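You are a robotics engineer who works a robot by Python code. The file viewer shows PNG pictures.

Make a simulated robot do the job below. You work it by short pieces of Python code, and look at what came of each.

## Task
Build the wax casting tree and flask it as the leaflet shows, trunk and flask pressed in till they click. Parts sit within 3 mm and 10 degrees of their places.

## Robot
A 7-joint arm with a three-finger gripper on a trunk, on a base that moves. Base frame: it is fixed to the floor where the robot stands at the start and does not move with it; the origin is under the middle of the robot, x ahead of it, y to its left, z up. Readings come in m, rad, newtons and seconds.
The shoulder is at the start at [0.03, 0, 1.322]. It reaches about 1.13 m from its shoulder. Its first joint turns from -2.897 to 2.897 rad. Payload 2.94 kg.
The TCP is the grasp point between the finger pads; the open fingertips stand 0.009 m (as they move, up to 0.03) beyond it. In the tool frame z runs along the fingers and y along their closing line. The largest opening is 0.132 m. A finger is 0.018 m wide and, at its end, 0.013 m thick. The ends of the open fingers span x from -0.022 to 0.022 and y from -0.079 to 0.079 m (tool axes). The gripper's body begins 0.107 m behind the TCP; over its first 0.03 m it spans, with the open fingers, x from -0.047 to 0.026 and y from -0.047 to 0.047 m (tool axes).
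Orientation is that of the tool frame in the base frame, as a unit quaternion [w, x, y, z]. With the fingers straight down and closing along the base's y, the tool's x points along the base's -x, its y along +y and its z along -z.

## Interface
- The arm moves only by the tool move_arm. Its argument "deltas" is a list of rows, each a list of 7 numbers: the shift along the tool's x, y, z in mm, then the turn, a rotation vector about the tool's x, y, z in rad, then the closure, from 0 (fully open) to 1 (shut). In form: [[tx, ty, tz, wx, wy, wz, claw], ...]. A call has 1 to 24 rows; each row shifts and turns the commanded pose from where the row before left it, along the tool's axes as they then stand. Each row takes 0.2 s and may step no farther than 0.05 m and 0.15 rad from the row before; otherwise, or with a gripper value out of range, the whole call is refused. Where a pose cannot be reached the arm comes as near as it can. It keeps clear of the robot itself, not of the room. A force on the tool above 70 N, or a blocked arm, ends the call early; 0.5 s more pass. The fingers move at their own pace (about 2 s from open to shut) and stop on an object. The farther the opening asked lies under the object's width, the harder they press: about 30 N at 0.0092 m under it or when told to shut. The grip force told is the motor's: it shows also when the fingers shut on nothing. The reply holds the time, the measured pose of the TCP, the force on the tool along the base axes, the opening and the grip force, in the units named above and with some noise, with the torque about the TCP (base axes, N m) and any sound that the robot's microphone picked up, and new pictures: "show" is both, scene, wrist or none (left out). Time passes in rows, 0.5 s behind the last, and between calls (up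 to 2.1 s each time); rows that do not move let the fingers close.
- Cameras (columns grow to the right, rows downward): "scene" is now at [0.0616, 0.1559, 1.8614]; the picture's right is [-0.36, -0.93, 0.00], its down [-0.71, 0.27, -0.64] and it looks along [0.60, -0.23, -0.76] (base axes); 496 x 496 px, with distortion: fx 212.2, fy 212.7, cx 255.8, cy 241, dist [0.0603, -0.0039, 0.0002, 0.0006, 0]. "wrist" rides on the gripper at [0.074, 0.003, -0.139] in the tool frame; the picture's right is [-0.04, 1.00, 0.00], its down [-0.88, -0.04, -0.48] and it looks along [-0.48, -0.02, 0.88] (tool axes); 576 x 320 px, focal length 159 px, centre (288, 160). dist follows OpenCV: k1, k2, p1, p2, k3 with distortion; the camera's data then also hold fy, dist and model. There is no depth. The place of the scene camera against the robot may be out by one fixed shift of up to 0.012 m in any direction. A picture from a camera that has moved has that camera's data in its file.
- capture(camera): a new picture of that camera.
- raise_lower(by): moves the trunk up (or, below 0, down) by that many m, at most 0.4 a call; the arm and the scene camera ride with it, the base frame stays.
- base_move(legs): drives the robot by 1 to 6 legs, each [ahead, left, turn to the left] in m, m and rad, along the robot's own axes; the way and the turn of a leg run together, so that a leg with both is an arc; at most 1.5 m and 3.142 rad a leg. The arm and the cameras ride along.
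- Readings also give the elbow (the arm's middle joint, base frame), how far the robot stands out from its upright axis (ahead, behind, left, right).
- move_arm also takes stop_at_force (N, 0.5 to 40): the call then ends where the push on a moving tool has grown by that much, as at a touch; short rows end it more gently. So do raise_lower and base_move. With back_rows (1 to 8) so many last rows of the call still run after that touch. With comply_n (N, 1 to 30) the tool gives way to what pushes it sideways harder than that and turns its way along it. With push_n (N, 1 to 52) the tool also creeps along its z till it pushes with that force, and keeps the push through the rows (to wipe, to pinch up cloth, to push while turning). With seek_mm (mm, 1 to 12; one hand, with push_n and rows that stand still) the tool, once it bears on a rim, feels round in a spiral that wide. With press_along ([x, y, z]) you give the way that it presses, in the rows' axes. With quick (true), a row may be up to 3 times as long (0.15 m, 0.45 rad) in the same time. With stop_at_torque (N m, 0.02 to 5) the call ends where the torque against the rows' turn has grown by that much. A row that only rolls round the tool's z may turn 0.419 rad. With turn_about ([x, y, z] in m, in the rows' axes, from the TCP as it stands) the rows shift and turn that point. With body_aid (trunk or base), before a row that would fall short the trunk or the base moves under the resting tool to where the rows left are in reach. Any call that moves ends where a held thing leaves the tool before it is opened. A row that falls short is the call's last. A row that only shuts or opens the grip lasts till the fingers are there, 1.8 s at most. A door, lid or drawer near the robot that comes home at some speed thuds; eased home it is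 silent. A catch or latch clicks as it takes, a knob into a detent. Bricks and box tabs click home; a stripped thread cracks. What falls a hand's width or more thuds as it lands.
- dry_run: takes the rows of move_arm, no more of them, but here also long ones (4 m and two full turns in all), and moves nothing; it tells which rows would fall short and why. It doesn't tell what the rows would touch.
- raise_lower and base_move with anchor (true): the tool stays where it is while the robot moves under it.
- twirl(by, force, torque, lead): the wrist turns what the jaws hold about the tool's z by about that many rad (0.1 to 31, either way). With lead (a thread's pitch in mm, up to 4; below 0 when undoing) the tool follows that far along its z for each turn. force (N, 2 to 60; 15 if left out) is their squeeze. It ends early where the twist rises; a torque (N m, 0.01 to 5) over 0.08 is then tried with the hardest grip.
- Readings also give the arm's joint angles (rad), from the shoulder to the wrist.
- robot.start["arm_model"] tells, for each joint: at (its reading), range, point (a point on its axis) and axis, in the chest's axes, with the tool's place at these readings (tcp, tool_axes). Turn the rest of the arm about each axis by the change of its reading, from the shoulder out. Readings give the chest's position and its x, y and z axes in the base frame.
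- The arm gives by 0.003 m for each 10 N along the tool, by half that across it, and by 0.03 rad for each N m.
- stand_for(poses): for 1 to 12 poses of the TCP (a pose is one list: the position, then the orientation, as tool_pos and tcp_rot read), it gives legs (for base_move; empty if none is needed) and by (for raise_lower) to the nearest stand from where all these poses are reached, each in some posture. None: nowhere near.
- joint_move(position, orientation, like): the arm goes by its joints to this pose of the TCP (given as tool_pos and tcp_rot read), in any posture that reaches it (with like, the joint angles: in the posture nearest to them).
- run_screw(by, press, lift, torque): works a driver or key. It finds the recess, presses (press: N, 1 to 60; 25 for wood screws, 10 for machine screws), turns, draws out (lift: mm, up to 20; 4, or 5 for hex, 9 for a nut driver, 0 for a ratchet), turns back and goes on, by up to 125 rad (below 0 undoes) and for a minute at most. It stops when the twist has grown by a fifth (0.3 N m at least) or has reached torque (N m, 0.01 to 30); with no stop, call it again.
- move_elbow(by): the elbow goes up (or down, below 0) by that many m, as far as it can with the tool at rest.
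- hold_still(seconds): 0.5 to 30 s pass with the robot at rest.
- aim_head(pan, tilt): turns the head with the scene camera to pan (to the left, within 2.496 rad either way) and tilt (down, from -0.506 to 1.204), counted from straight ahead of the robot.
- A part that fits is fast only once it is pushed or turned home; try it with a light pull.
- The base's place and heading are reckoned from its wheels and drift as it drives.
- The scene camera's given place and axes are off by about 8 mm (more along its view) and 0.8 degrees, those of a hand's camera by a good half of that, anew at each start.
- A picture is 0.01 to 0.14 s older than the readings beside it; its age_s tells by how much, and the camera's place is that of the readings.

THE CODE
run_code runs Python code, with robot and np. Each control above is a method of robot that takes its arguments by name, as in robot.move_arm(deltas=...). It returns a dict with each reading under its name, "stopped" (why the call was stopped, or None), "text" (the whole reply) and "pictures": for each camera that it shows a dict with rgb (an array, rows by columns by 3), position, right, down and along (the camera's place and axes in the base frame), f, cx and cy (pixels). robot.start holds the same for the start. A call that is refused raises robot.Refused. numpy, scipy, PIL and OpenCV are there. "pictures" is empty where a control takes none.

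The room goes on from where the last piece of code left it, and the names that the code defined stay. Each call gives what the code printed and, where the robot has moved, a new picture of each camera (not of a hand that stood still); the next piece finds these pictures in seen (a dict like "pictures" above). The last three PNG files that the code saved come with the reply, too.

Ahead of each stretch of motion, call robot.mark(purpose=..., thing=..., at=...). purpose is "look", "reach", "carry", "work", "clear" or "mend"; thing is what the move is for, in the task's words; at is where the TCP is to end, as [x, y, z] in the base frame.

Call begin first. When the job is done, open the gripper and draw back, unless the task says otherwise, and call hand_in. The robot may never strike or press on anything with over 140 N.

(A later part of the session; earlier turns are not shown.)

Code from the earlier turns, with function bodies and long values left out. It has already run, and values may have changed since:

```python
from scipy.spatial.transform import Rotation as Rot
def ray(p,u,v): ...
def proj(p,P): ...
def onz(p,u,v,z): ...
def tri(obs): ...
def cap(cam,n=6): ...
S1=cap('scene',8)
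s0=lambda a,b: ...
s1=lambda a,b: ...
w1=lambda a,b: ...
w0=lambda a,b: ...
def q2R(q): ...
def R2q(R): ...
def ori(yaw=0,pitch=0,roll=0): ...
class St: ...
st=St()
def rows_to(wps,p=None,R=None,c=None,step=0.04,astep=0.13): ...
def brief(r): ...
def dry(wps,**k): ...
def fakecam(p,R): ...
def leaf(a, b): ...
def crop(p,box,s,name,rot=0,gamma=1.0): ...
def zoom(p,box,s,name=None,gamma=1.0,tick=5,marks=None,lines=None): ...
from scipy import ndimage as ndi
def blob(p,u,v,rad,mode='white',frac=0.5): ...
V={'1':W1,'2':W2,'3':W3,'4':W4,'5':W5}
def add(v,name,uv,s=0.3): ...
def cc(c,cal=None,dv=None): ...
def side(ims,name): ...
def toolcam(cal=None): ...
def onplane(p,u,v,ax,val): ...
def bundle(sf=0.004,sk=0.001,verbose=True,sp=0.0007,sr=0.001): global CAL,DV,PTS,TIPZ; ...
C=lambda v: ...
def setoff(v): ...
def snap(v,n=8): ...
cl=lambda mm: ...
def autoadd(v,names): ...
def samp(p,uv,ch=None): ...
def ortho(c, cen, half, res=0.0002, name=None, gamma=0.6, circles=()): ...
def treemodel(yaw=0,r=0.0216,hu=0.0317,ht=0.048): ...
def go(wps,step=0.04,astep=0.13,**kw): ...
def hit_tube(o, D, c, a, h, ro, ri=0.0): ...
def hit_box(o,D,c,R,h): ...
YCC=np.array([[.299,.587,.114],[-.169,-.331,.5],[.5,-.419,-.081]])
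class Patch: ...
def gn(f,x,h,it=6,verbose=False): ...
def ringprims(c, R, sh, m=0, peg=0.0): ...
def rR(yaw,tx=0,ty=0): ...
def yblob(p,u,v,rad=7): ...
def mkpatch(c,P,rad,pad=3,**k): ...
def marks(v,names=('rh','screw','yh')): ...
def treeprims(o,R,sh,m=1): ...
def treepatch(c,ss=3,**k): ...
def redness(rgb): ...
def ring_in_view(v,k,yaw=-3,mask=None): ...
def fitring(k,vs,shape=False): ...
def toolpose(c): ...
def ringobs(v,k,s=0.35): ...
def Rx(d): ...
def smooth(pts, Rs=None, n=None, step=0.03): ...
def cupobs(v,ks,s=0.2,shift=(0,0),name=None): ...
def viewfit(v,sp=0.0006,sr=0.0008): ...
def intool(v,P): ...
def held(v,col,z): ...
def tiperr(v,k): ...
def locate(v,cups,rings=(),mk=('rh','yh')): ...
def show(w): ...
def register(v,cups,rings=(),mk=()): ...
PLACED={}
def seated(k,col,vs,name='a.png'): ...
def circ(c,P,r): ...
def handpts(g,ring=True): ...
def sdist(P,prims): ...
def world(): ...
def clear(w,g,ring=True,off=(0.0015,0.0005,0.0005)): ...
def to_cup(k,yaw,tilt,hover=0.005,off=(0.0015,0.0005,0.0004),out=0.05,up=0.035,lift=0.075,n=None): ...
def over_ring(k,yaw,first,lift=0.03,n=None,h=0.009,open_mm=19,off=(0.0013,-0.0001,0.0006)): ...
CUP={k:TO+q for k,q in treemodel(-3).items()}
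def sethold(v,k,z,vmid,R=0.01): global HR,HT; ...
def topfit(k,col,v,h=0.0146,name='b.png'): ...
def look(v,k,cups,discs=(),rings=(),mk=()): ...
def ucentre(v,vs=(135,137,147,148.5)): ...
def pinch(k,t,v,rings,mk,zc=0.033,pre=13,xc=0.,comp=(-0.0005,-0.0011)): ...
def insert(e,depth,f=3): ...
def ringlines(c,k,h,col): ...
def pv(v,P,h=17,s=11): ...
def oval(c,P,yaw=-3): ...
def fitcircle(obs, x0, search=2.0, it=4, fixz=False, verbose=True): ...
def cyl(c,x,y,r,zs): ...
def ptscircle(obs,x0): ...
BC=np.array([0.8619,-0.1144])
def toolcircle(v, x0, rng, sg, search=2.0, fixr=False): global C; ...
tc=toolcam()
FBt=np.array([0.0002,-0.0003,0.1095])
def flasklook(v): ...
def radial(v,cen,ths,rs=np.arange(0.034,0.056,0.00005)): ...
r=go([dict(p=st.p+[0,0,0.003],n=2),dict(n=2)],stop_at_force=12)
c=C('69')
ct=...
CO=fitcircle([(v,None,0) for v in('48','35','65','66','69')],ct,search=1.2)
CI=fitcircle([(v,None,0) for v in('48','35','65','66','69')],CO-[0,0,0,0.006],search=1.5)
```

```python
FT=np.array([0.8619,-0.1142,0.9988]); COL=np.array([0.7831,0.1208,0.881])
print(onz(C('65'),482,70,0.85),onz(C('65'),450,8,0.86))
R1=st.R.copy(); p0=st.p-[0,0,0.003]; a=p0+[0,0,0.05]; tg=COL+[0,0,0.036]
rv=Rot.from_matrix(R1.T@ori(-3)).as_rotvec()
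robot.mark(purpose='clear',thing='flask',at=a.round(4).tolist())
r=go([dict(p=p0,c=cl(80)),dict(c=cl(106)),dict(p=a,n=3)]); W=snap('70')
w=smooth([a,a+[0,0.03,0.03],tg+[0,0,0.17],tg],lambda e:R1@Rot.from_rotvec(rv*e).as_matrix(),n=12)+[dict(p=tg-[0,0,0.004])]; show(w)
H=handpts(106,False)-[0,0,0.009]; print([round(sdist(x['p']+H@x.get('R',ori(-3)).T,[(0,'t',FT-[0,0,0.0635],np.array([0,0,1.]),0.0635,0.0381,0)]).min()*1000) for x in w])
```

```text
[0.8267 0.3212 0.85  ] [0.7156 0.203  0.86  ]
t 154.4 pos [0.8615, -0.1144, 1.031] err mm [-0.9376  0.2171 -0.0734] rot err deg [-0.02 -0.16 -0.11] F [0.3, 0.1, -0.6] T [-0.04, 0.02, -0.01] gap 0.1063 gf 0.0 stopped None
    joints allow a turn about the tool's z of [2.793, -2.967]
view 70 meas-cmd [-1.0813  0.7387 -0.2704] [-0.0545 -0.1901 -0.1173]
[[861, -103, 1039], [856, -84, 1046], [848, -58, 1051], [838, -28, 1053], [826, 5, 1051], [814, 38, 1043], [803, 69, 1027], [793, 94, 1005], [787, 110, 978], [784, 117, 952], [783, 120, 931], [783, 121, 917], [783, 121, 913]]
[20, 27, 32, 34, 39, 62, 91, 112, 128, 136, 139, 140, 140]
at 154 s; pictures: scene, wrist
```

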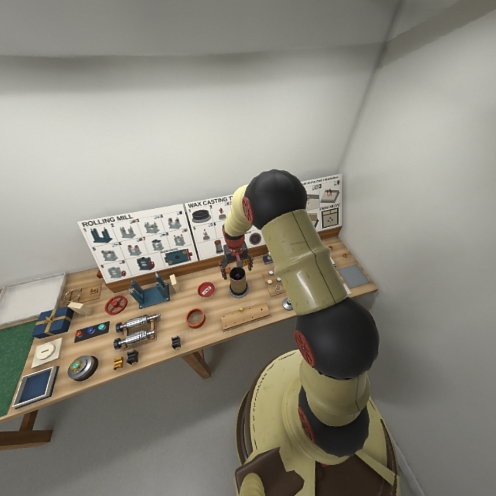

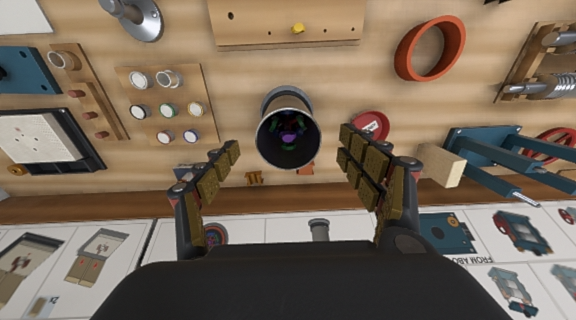

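```python
autoadd('70',['db','dr','dg','dy']); register('70',[],[],('h4','h2')); xt=fitcircle([('70',None,1)],np.r_[FT,0.0362],search=2,fixz=True)
robot.mark(purpose='reach',thing='collar',at=[0.7831,0.1208,0.884])
r=go(w); W=snap('71'); c=C('71')
x=fitcircle([('71',[(-50,50),(120,240)],0)],np.r_[COL,0.0419],search=2.5,fixz=True); t=intool('71',x[:3]); print('collar top in tool',t*1000)
zoom(W,(215,85,365,200),8,'a.png',gamma=0.7,lines=cyl(c,*x[:2],0.0419,[0.8478,0.881]))
```

```text
db [190.3 137. ] [ 0.38 -0.3 ] True
dr [163.5 138.2] [ 0.2 -0.3] True
dg [166.4 111. ] [ 0.19 -0.5 ] True
dy [195.4 109.6] [-0.06 -0.65] True
70 h4 [269.5  33.2] [ 0.53 -0.36] True
70 h2 [325.1  30.7] [ 0.59 -0.16] True
dv [ 0.41 -0.52  0.1  -0.16 -0.11  0.49] res {'db': [-0.18, -0.0], 'dr': [-0.01, -0.02], 'dg': [0.03, 0.15], 'dy': [0.29, 0.31], 'h4': [-0.17, -0.04], 'h2': [-0.2, -0.2]}
off [-0.6671  0.2195 -0.1719] [-0.0638 -0.1962 -0.0895]
circle [ 862.5 -114.1  998.8   36.2] n [88] median res 0.1
t 157.4 pos [0.7865, 0.1214, 0.9125] err mm [ 3.4  0.6 -0.5] rot err deg [-0.12 -0.23 -0.09] F [0.6, 0.2, 0.5] T [-0.04, 0.0, -0.01] gap 0.1063 gf 0.0 stopped None
    joints allow a turn about the tool's z of [2.443, -3.491]
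view 71 meas-cmd [ 1.968  -0.0082 -0.6439] [-0.0509 -0.2353 -0.0909]
circle [783.8 120.4 881.   42. ] n [54] median res 0.1
collar top in tool [ 1.332  -0.4844 31.3512]
at 157 s; pictures: scene, wrist, a.png
```

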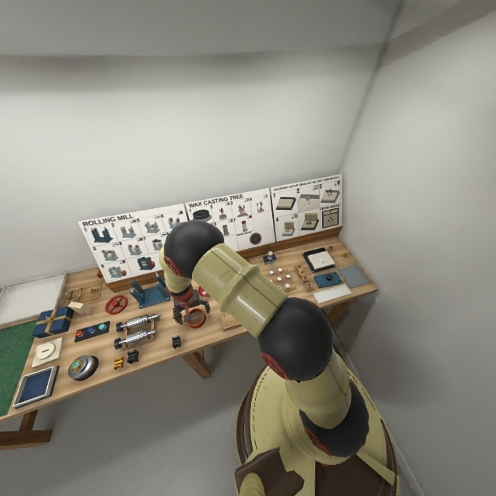

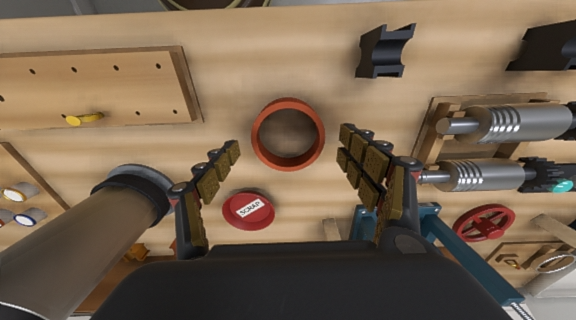

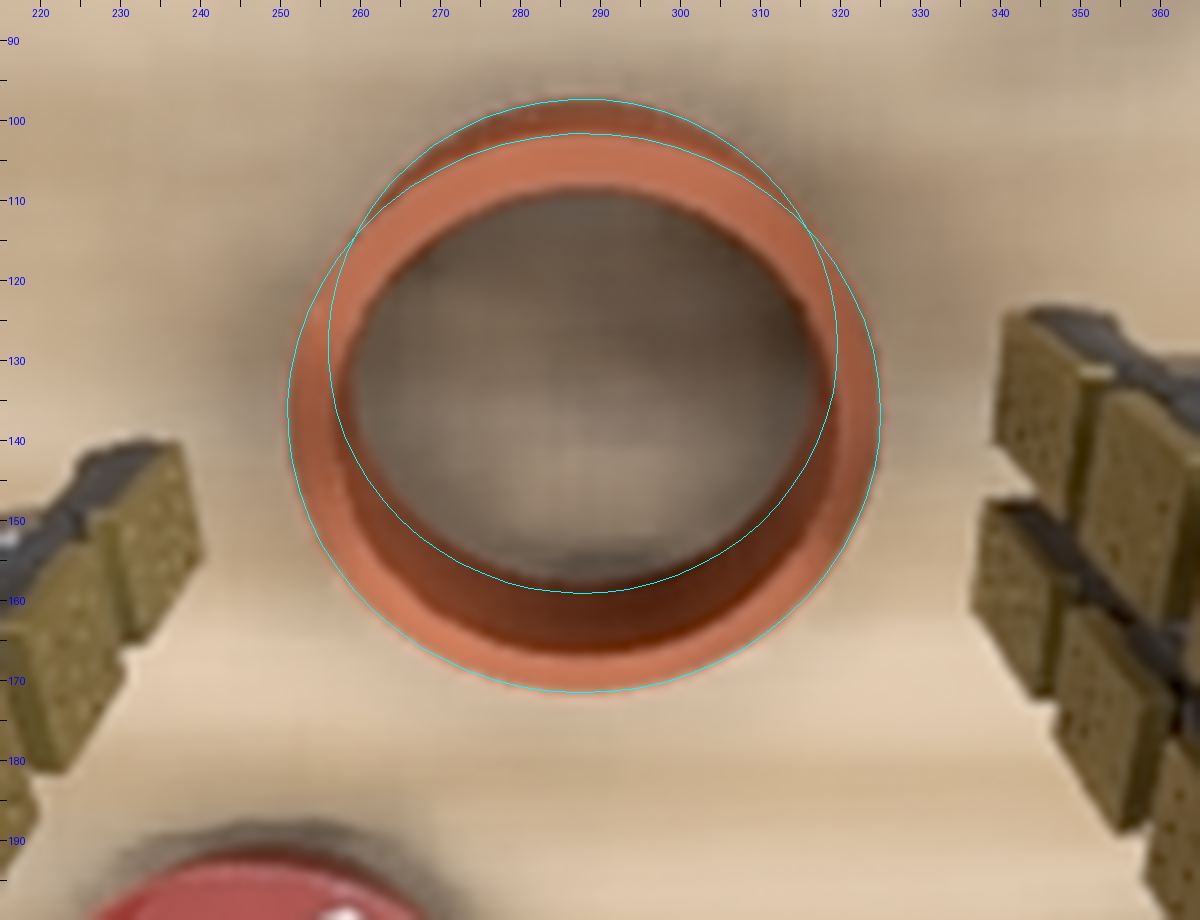

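```python
r=go([dict(p=st.p+st.R@np.array([0.0012,-0.0002,0.029]),n=3,c=cl(95))],stop_at_force=8)
assert not r['stopped']
r=go([dict(c=cl(75))]); W=snap('72'); c=cc(W)
zt=(c['tR'].T@(COL-c['tp']))[2]; print(zt)
CT=toolcircle('72',[0,0,zt,0.0354],None,0,2.5); CT2=toolcircle('72',np.r_[CT[:3],0.0419],[(-50,50),(130,230)],0,1.5)
CB=CT[:3]+c['tR'].T@np.array([0,0,-0.0332]); print('bottom',CB*1000)
zoom(W,(215,85,365,200),8,'a.png',gamma=0.7,lines=[circ(tc,CT[:3],0.0354),circ(tc,CT[:3],0.0419),circ(tc,CB,0.0419)])
a=st.p+[0,0,0.02]; tg=FT+[0,0,0.0355+0.010]
w=[dict(p=st.p+[0,0,0.006]),dict(p=a)]+smooth([a,a+[0,0,0.19],tg+[-0.02,0.07,0.05],tg],n=14)+[dict(p=tg-[0,0,0.004],n=2)]; show(w)
th=np.linspace(0,6.28,24); H=np.r_[handpts(84,False)-[0,0,0.004],np.stack([0.042*np.cos(th),0.042*np.sin(th),0*th+0.036],1)]
print([round(sdist(x['p']+H@ori(-3).T,[(0,'t',FT-[0,0,0.0635],np.array([0,0,1.]),0.0635,0.0381,0)]).min()*1000) for x in w])
```

```text
t 159.1 pos [0.7829, 0.1199, 0.8848] err mm [ 1.0088 -0.7631  0.8   ] rot err deg [-0.   -0.11 -0.09] F [0.2, 0.2, -0.4] T [0.01, 0.0, 0.04] gap 0.0955 gf 0.0 stopped None
    joints allow a turn about the tool's z of [2.443, -3.491]
t 160.4 pos [0.783, 0.1202, 0.8853] err mm [ 1.1088 -0.4631  1.3   ] rot err deg [ 0.23 -0.12 -0.09] F [-0.7, -0.1, 0.9] T [-0.03, 0.08, -0.09] gap 0.0832 gf 23.5 stopped None
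    mean force [-0.47, 0.14, 0.34]
    joints allow a turn about the tool's z of [2.443, -3.491]
view 72 meas-cmd [ 0.0363 -0.3546  0.4927] [ 0.2568 -0.1061 -0.1376]
0.0034970430363380576
circle [-1.   0.1  3.5 35.6] n [90] median res 0.11
circle [-0.9  0.1  3.5 42. ] n [47] median res 0.1
bottom [-0.8977 -0.0384 36.6967]
[[782, 121, 890], [782, 121, 904], [782, 120, 916], [782, 119, 935], [784, 115, 958], [787, 108, 985], [791, 95, 1012], [798, 75, 1037], [808, 48, 1056], [818, 19, 1067], [829, -12, 1072], [839, -41, 1071], [847, -67, 1066], [854, -88, 1059], [859, -104, 1051], [862, -114, 1044], [862, -114, 1040]]
[150, 150, 149, 148, 144, 137, 124, 108, 86, 65, 46, 36, 31, 24, 16, 10, 7]
at 160 s; pictures: scene, wrist, a.png
```

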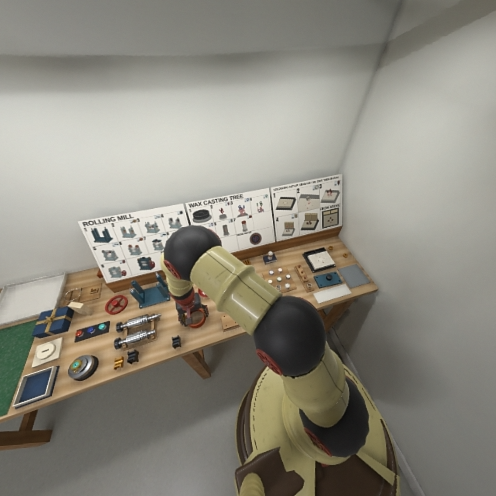

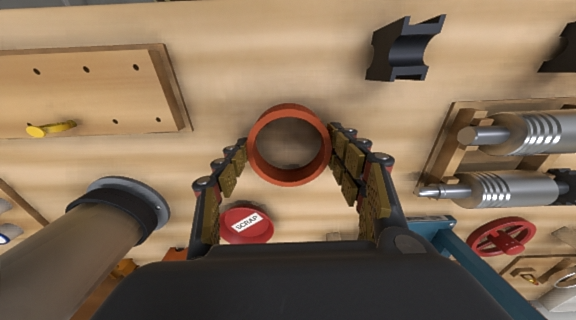

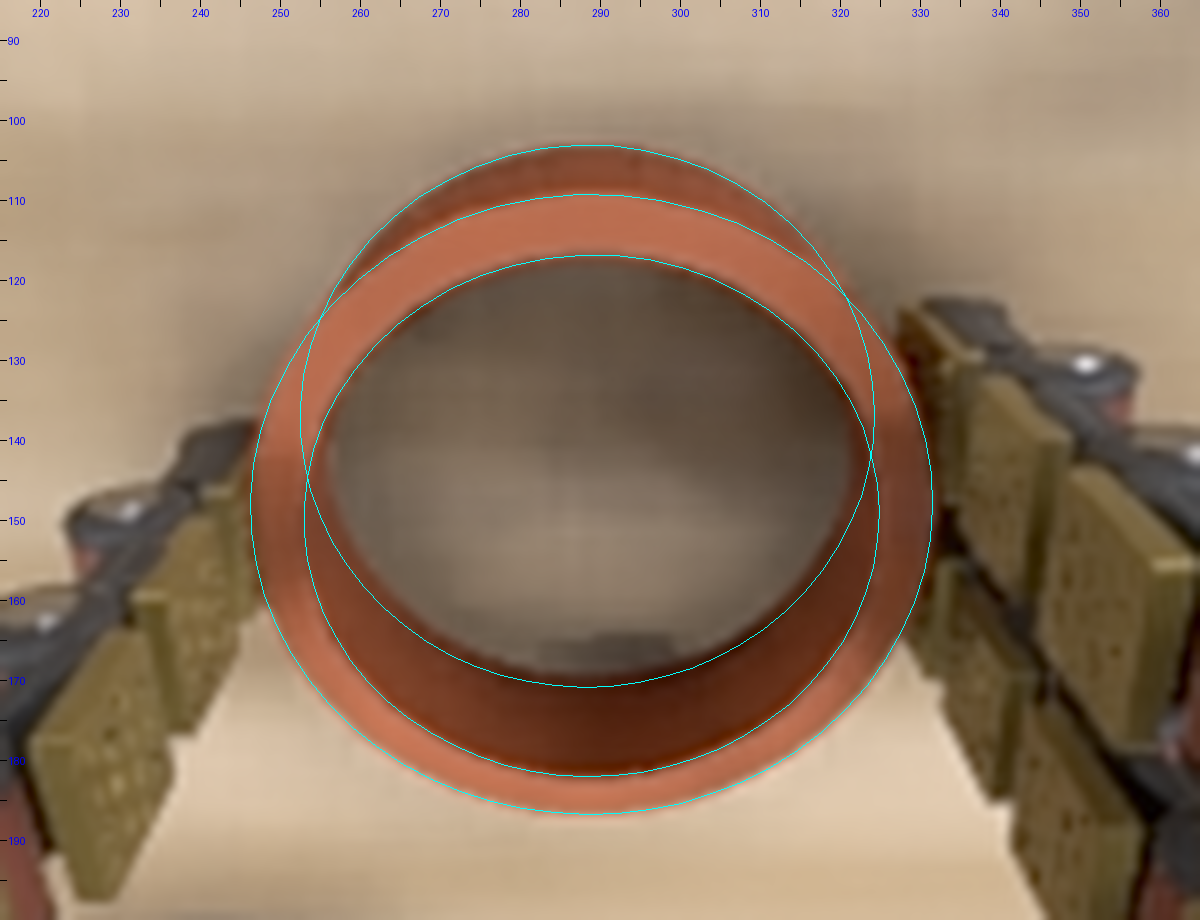

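```python
robot.mark(purpose='carry',thing='collar',at=[0.861,-0.1142,1.026])
r=go(w)
def collarlook(v):
    W=snap(v); autoadd(v,['db','dr','dg','dy']); register(v,[],[],('h4','h2')); c=C(v)
    x=toolcircle(v,CT,None,0,1.5); cb=CB+x[:3]-CT[:3]
    b=c['tp']+c['tR']@cb; e=FT+[0.0002,0,0]-b; print('flask top - collar bottom',e*1000)
    side([zoom(W,(240,82,338,192),8,gamma=0.55),zoom(W,(240,82,338,192),8,gamma=0.55,lines=[circ(c,FT,0.0381),circ(c,np.r_[BC,0.8825],0.0385),oval(c,CUP['T']+[0,0,0.027])])],'a.png'); return e
e=collarlook('73')
```

```text
t 164.2 pos [0.8616, -0.1134, 1.041] err mm [-0.3  0.8  0.7] rot err deg [-0.12 -0.23  0.02] F [0.2, 0.0, 0.0] T [0.0, 0.01, -0.04] gap 0.0832 gf 23.1 stopped None
    joints allow a turn about the tool's z of [2.793, -3.142]
view 73 meas-cmd [-0.544   0.8873  0.5518] [-0.1137 -0.1874  0.0038]
db [193.8 133.6] [0.35 0.06] True
dr [168.  134.4] [0.2  0.03] True
dg [171.  108.1] [ 0.1  -0.13] True
dy [198.9 107.2] [-0.18 -0.12] True
73 h4 [270.9  32.8] [-0.   -0.13] True
73 h2 [325.1  30.4] [ 0.01 -0.11] True
dv [ 0.08 -0.1   0.1  -0.09 -0.05 -0.17] res {'db': [-0.28, -0.11], 'dr': [-0.11, -0.08], 'dg': [-0.02, 0.08], 'dy': [0.25, 0.07], 'h4': [0.06, 0.06], 'h2': [0.04, 0.03]}
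off [-0.4621  0.7917  0.6484] [-0.119  -0.1903 -0.0059]
circle [-1.1  0.2  3.5 35.5] n [86] median res 0.1
flask top - collar bottom [-0.5539 -0.667  -5.4558]
at 164 s; pictures: scene, wrist, a.png
```

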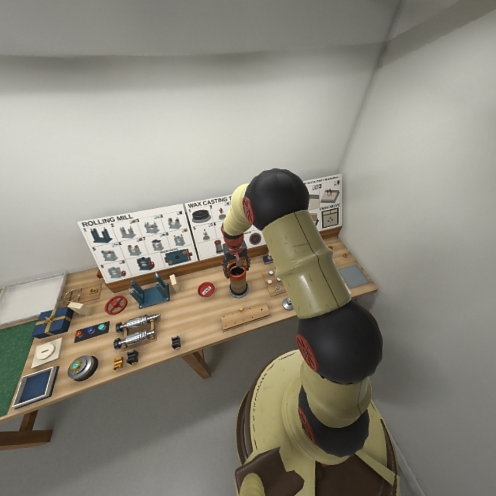

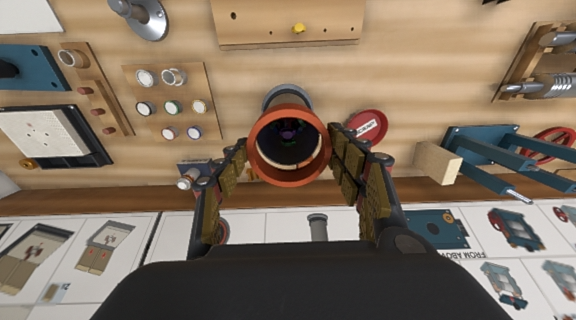

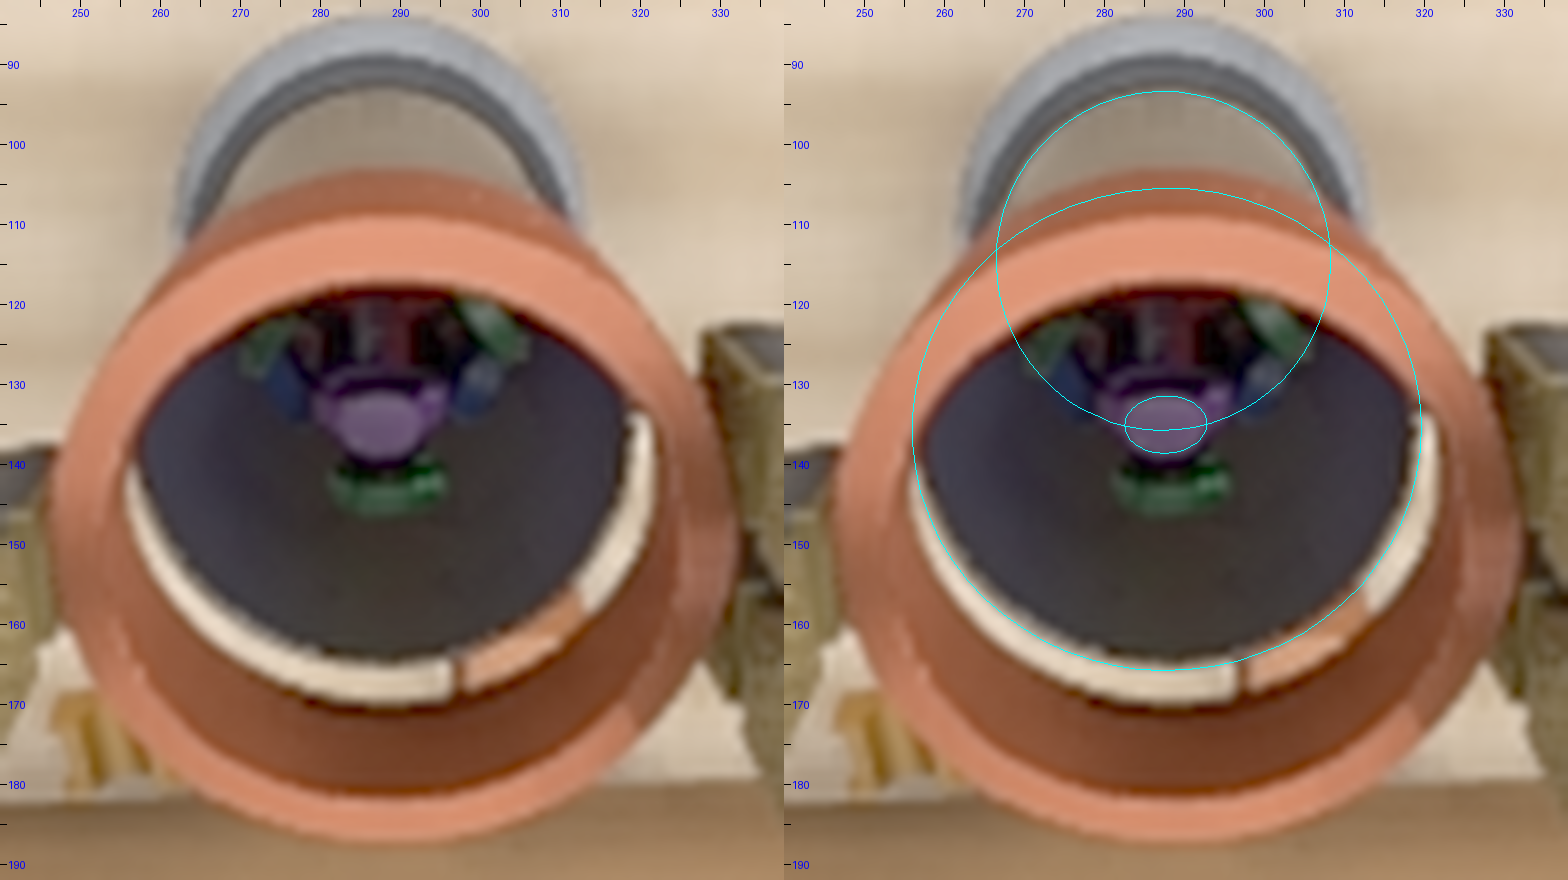

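```python
r=go([dict(p=st.p+[-0.0004,-0.0004,-0.0035],n=2)],stop_at_force=4)
e=collarlook('74')
if np.hypot(*e[:2])<0.0012:
    r=insert(e*[0.75,0.75,1],0.013,5); e=collarlook('75')
```

```text
t 165.0 pos [0.862, -0.1139, 1.0359] err mm [ 0.5  0.7 -0.9] rot err deg [-0.12 -0.23  0.02] F [-0.1, -0.4, -0.8] T [0.0, 0.0, -0.01] gap 0.0832 gf 23.4 stopped None
    joints allow a turn about the tool's z of [2.793, -2.967]
view 74 meas-cmd [-0.1819  0.3011 -0.8135] [-0.0984 -0.2158 -0.0535]
db [192.9 134.3] [ 0.25 -0.08] True
dr [166.8 135.3] [ 0.13 -0.03] True
dg [169.9 108.7] [ 0.21 -0.11] True
dy [198.2 107.5] [-0.08 -0.27] True
74 h4 [271.1  32.3] [0.   0.14] True
74 h2 [326.   29.8] [-0.23  0.2 ] True
dv [-0.    0.06  0.4  -0.06  0.04  0.07] res {'db': [-0.17, 0.01], 'dr': [-0.01, -0.04], 'dg': [-0.09, 0.07], 'dy': [0.17, 0.23], 'h4': [-0.01, -0.07], 'h2': [0.14, -0.12]}
off [-0.1862  0.3594 -0.409 ] [-0.1016 -0.2137 -0.0493]
circle [-1.2  0.2  3.5 35.5] n [89] median res 0.1
flask top - collar bottom [-0.4514  0.1146 -0.8988]
t 168.2 pos [0.8609, -0.1148, 1.0222] err mm [-0.2615 -0.2859 -0.7012] rot err deg [-0.12 -0.23  0.02] F [0.9, 1.0, -0.3] T [-0.01, -0.01, 0.0] gap 0.0832 gf 23.3 stopped None
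    mean force [0.27, 0.25, -0.66]
    joints allow a turn about the tool's z of [2.793, -2.967]
view 75 meas-cmd [-0.6533  0.1114 -1.1253] [-0.0801 -0.1704 -0.052 ]
db [189.  137.2] [ 0.06 -0.14] True
dr [161.9 138.1] [-0.02 -0.18] True
dg [164.8 110.6] [ 0.07 -0.28] True
dy [194.3 109.6] [-0.25 -0.25] True
75 h4 [270.4  30.8] [-0.03  0.08] True
75 h2 [328.3  28.1] [-0.07  0.02] True
dv [ 0.14  0.1   0.23 -0.03 -0.01  0.25] res {'db': [-0.08, 0.01], 'dr': [0.01, 0.05], 'dg': [-0.08, 0.14], 'dy': [0.23, 0.13], 'h4': [-0.01, -0.16], 'h2': [-0.01, -0.08]}
off [-0.5159  0.2108 -0.8936] [-0.0817 -0.1709 -0.0375]
circle [-1.1  0.2  3.5 35.5] n [89] median res 0.11
flask top - collar bottom [ 0.2521  0.1952 13.4855]
at 168 s; pictures: scene, wrist, a.png
```

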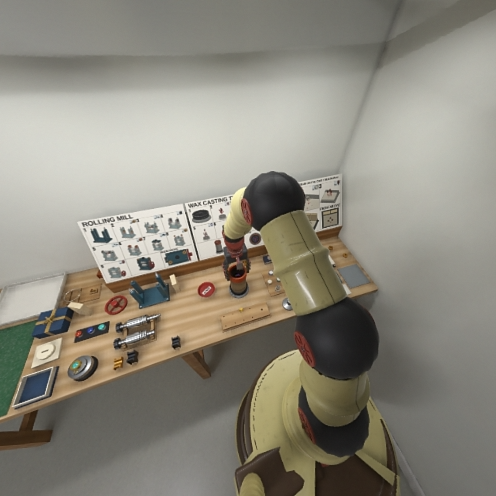

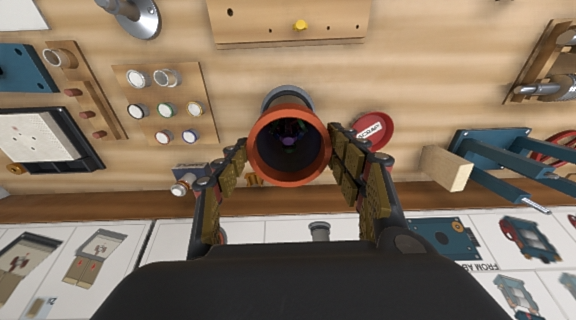

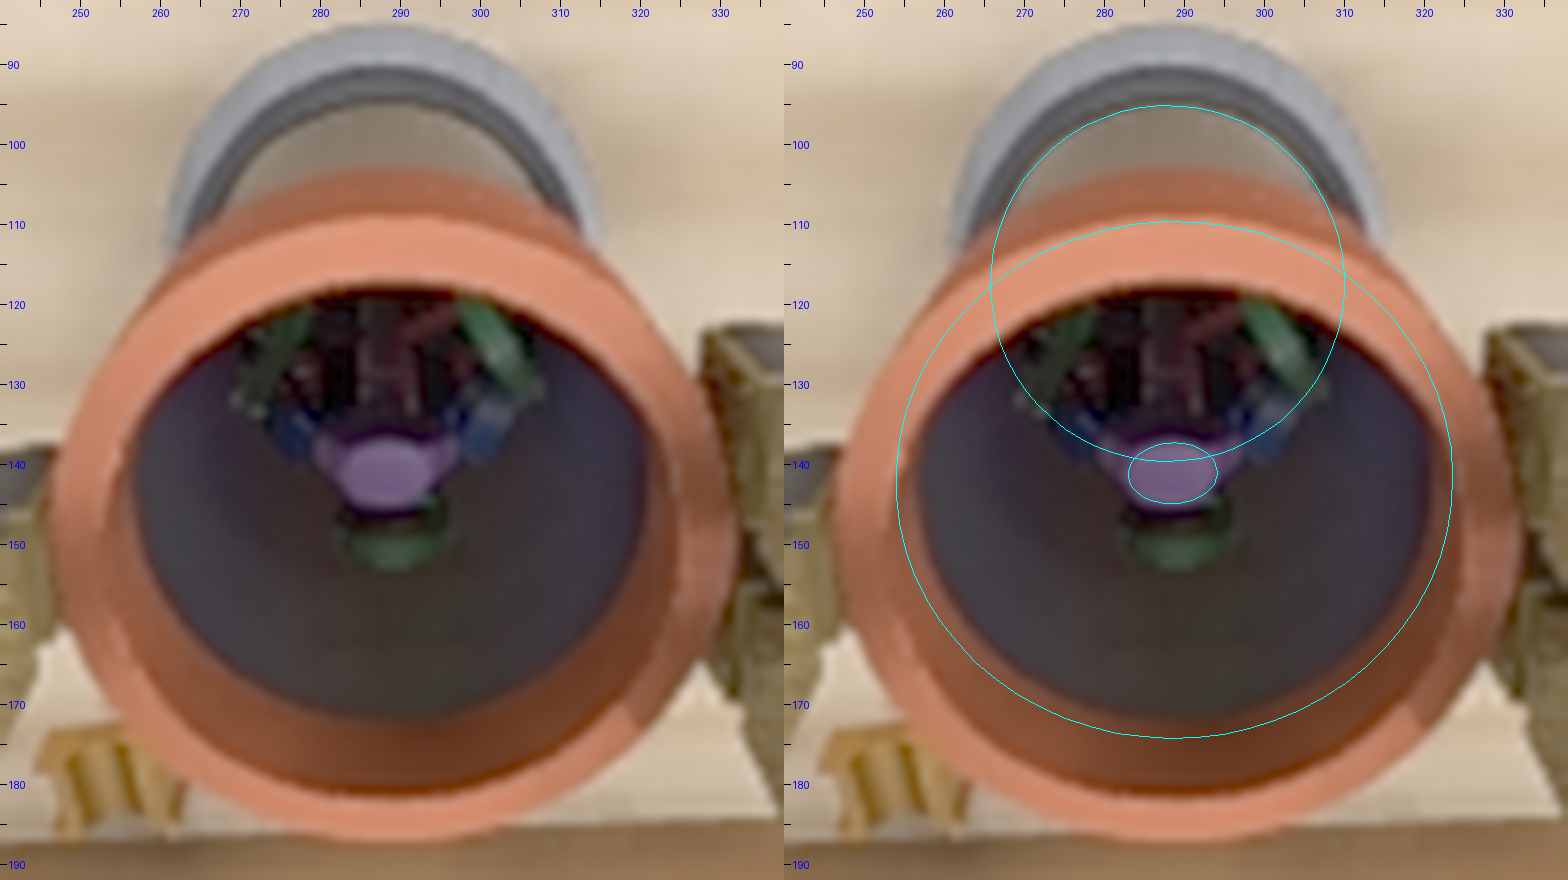

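```python
r=go([dict(p=st.p+[0.0001,0.0001,-0.007],n=7)],stop_at_force=6)
e=collarlook('76')
```

```text
t 169.6 pos [0.8619, -0.1137, 1.022] err mm [0.7253 0.8009 0.0218] rot err deg [-0.12 -0.23  0.02] F [0.0, -0.7, -0.1] T [0.03, 0.01, -0.01] gap 0.0832 gf 22.9 stopped stopped in row 5: the force on the tool changed by as much as was asked; the commanded pose now lies on the row's line, as far along as the tool got
    joints allow a turn about the tool's z of [2.793, -2.967]
    stopped in row 5 the force on the tool changed by as much as was asked; the commanded pose now lies on the row's line, as far along as the tool got
view 76 meas-cmd [ 0.0696  1.0623 -0.6578] [-0.099  -0.1643 -0.0442]
db [188.7 136.8] [ 0.47 -0.29] True
dr [161.7 137.8] [ 0.49 -0.24] True
dg [164.4 110.2] [ 0.49 -0.38] True
dy [193.8 109. ] [ 0.1  -0.54] True
76 h4 [270.1  29.9] [ 0.45 -0.19] True
76 h2 [328.2  27.3] [ 0.34 -0.18] True
dv [ 0.29 -0.49  0.42 -0.27 -0.07  0.17] res {'db': [-0.14, 0.01], 'dr': [-0.13, -0.05], 'dg': [-0.1, 0.1], 'dy': [0.26, 0.27], 'h4': [-0.08, -0.05], 'h2': [-0.01, -0.06]}
off [ 0.3642  0.5769 -0.2343] [-0.1144 -0.1682 -0.0345]
circle [-1.2  0.2  3.5 35.5] n [89] median res 0.1
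flask top - collar bottom [-0.6449 -0.1597 13.7492]
at 170 s; pictures: scene, wrist, a.png
```

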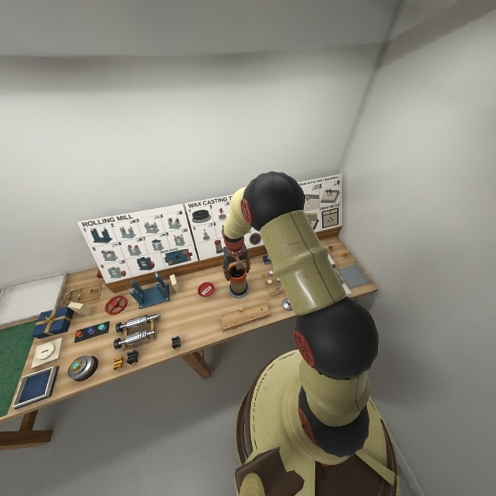

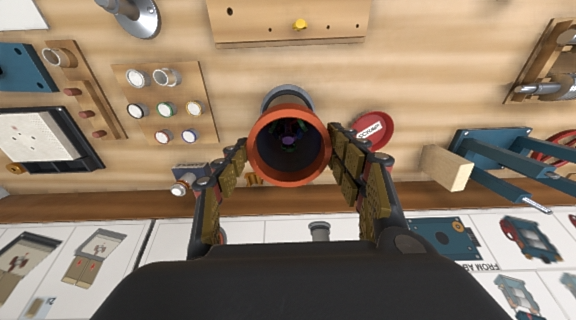

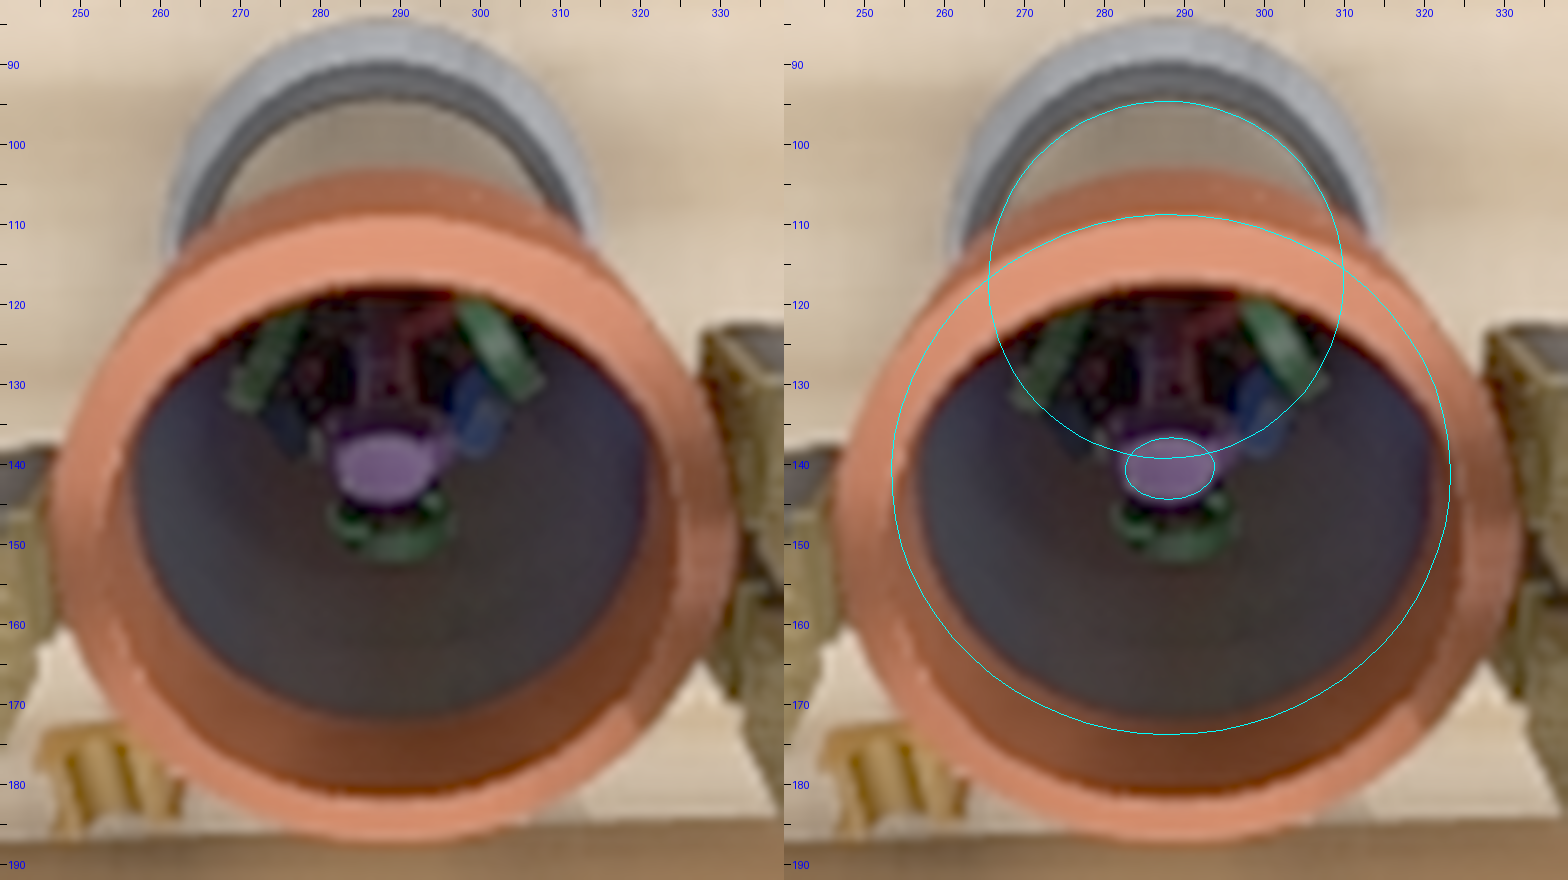

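```python
a=st.p+[0,0,0.045]; tg=np.array([0.72,-0.16,1.16])
robot.mark(purpose='clear',thing='collar',at=tg.tolist())
r=go([dict(c=cl(106)),dict(p=a,n=3,c=0.0)]); W=snap('77'); autoadd('77',['db','dr','dg','dy']); register('77',[],[],('h4','h2')); c=C('77')
x=fitcircle([('77',None,0)],np.r_[FT[:2],1.0183,0.0355],search=1.5,fixz=True)
side([zoom(W,(250,85,328,175),10,gamma=0.5),zoom(W,(250,85,328,175),10,gamma=0.5,lines=[circ(c,FT+[0,0,0.0195],0.0419),oval(c,CUP['T']+[0,0,0.027])]+sum([ringlines(c,k,0.0142,PLACED[k][0]) for k in PLACED],[]))],'a.png')
r=go(smooth([a,a+[0,0,0.06],tg],n=7)); W=snap('78'); c=cc(W)
S9=cap('scene',8)
side([zoom(W,(245,90,385,235),6,gamma=0.8),zoom(S9,(170,215,320,345),6.5)],'b.png')
side([zoom(S1,(100,225,330,385),3.4),zoom(S9,(100,225,330,385),3.4)],'c.png')
```

```text
t 171.5 pos [0.8612, -0.1152, 1.0653] err mm [ 0.0253 -0.6991 -1.6782] rot err deg [ 0.22 -0.35 -0.21] F [-0.6, -0.1, 0.0] T [0.0, 0.01, 0.0] gap 0.1316 gf 0.0 stopped None
    joints allow a turn about the tool's z of [2.793, -2.967]
view 77 meas-cmd [ 0.0547 -0.805  -1.4533] [ 0.2247 -0.3206 -0.1118]
db [199.5 130.1] [-0.08  0.25] True
dr [175.2 131. ] [-0.19  0.26] True
dg [178.8 106.2] [-0.09  0.23] True
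dy [204.8 105.1] [-0.4   0.03] True
77 h4 [272.2  36.5] [-0.3   0.61] True
77 h2 [321.8  34.5] [-0.53  0.81] True
dv [-0.48  0.58  0.19  0.21  0.21  0.15] res {'db': [-0.08, -0.02], 'dr': [0.04, -0.04], 'dg': [-0.06, 0.05], 'dy': [0.23, 0.25], 'h4': [-0.0, -0.15], 'h2': [0.15, -0.34]}
off [-0.4295 -0.23   -1.2627] [ 0.2369 -0.3084 -0.1035]
circle [ 862.4 -114.  1018.3   35.3] n [90] median res 0.1
t 173.4 pos [0.7209, -0.1611, 1.1596] err mm [ 0.9 -1.1 -0.4] rot err deg [ 0.45 -0.36 -0.09] F [-0.1, -0.2, 0.0] T [0.01, 0.02, 0.01] gap 0.1316 gf 0.1 stopped None
    joints allow a turn about the tool's z of [2.967, -2.967]
view 78 meas-cmd [ 0.0454 -1.1963 -1.3446] [ 0.4059 -0.3527 -0.0949]
at 173 s; pictures: scene, wrist, a.png, b.png, c.png
```

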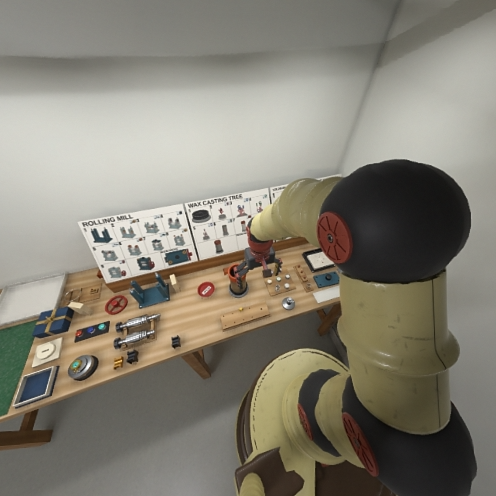

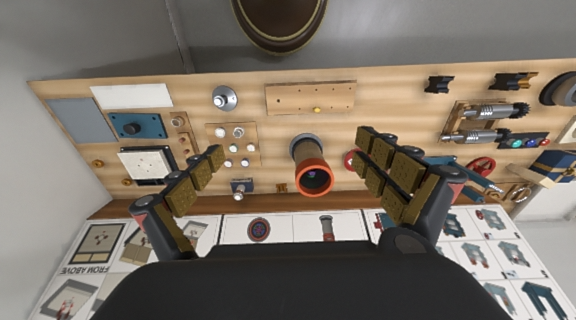

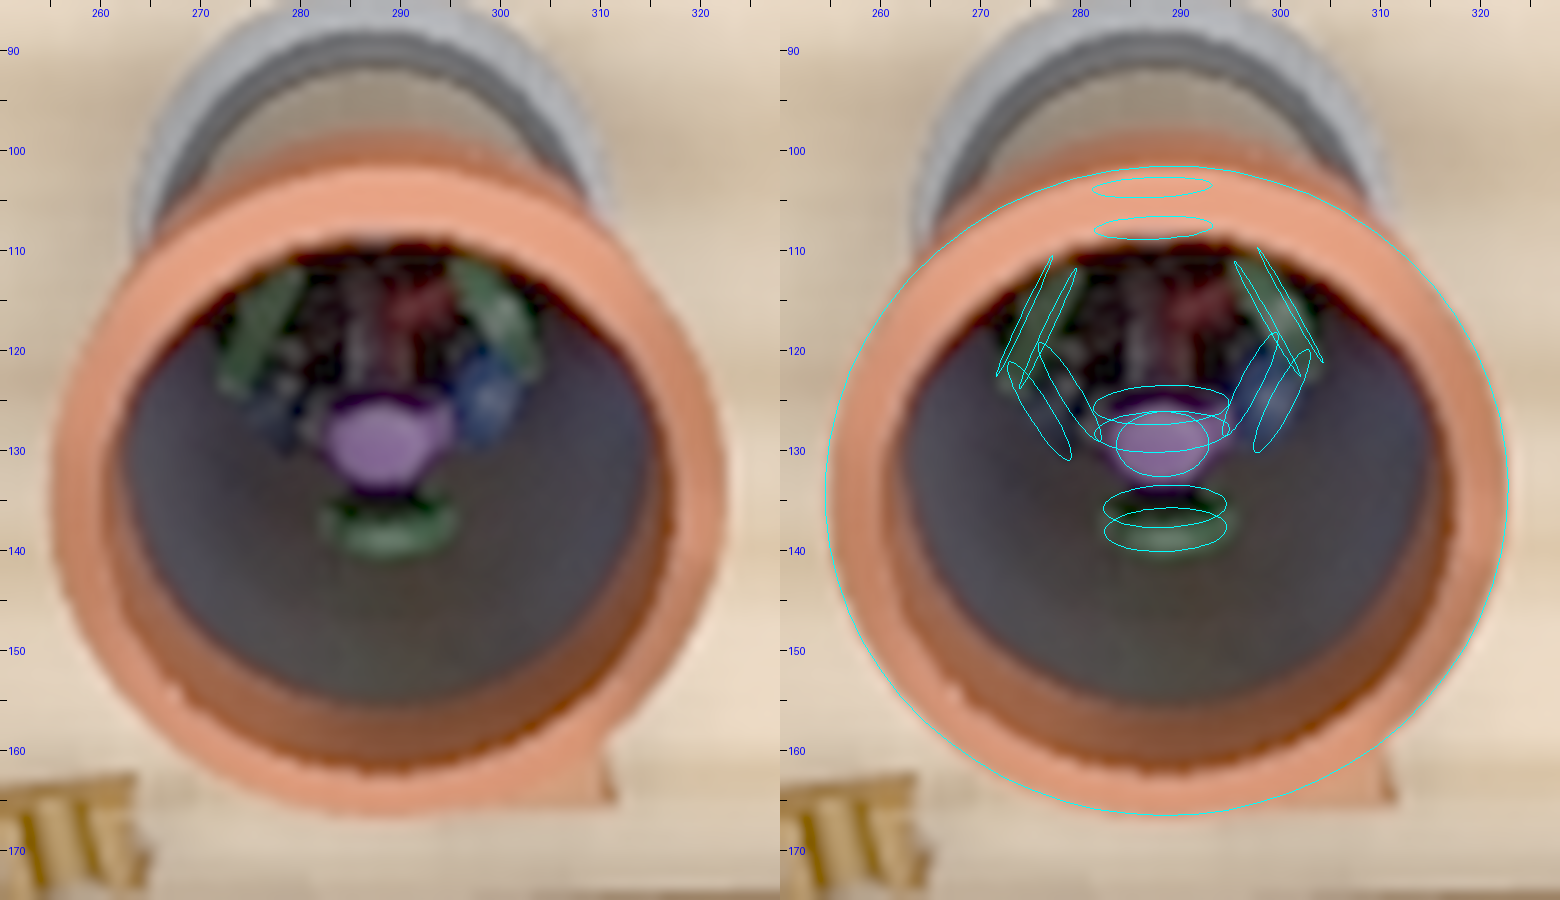

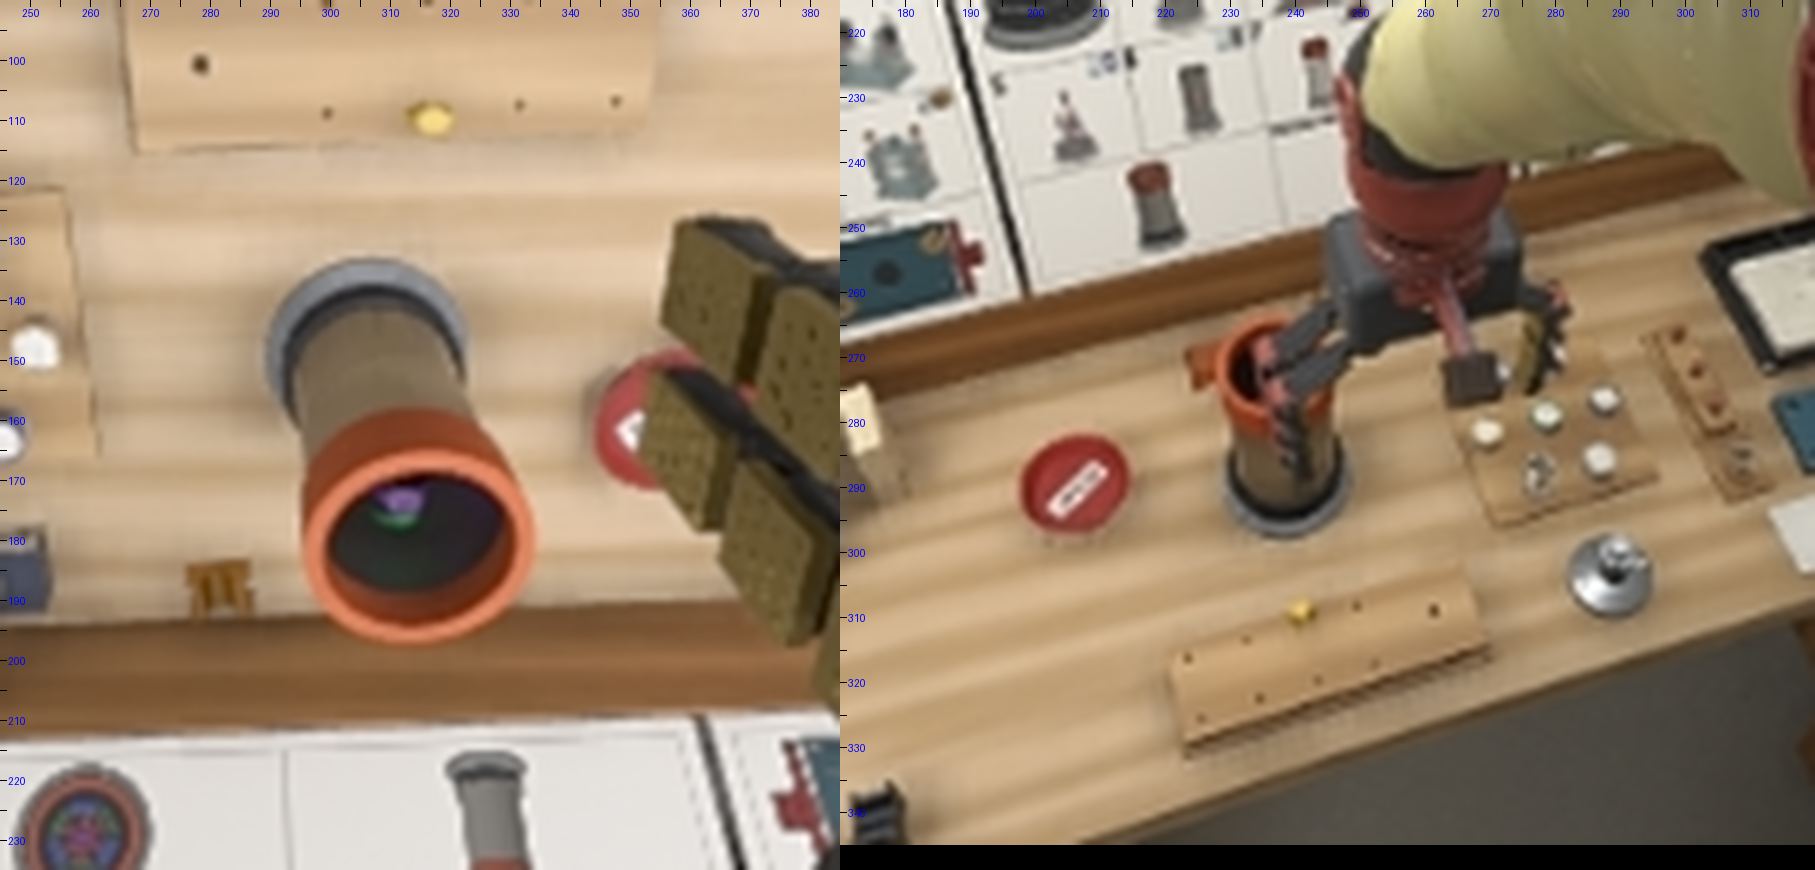

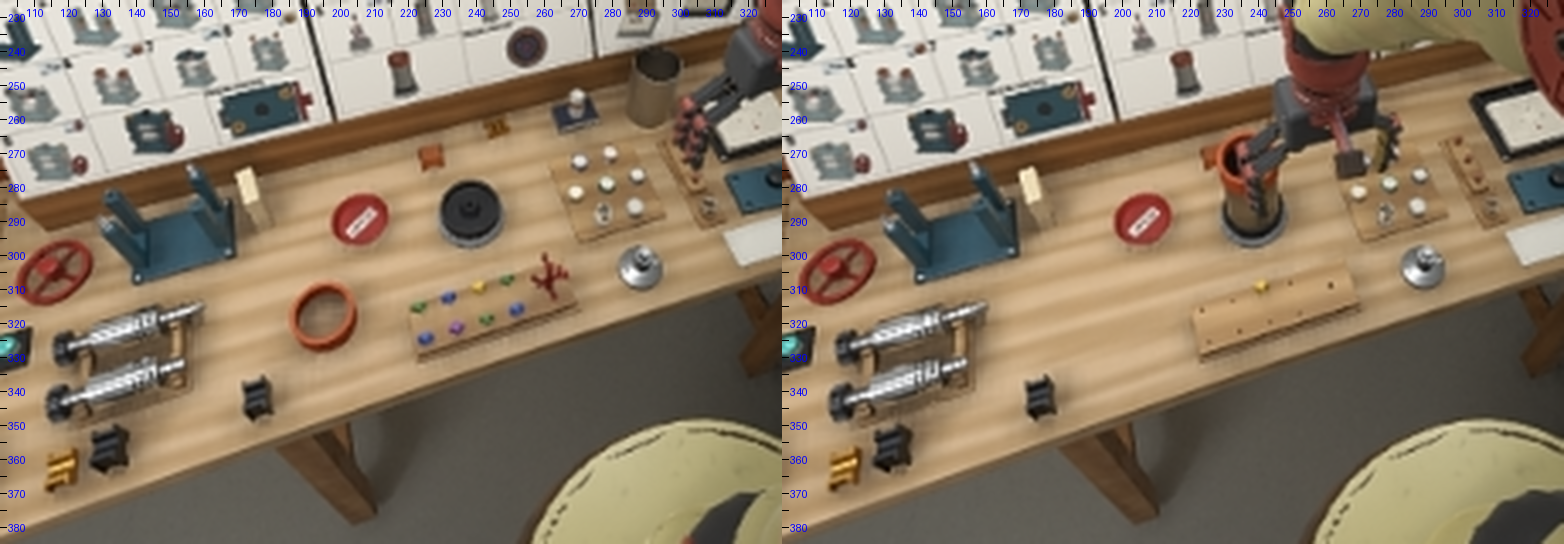

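Request:
hand_in()

```text
Handed in.
```

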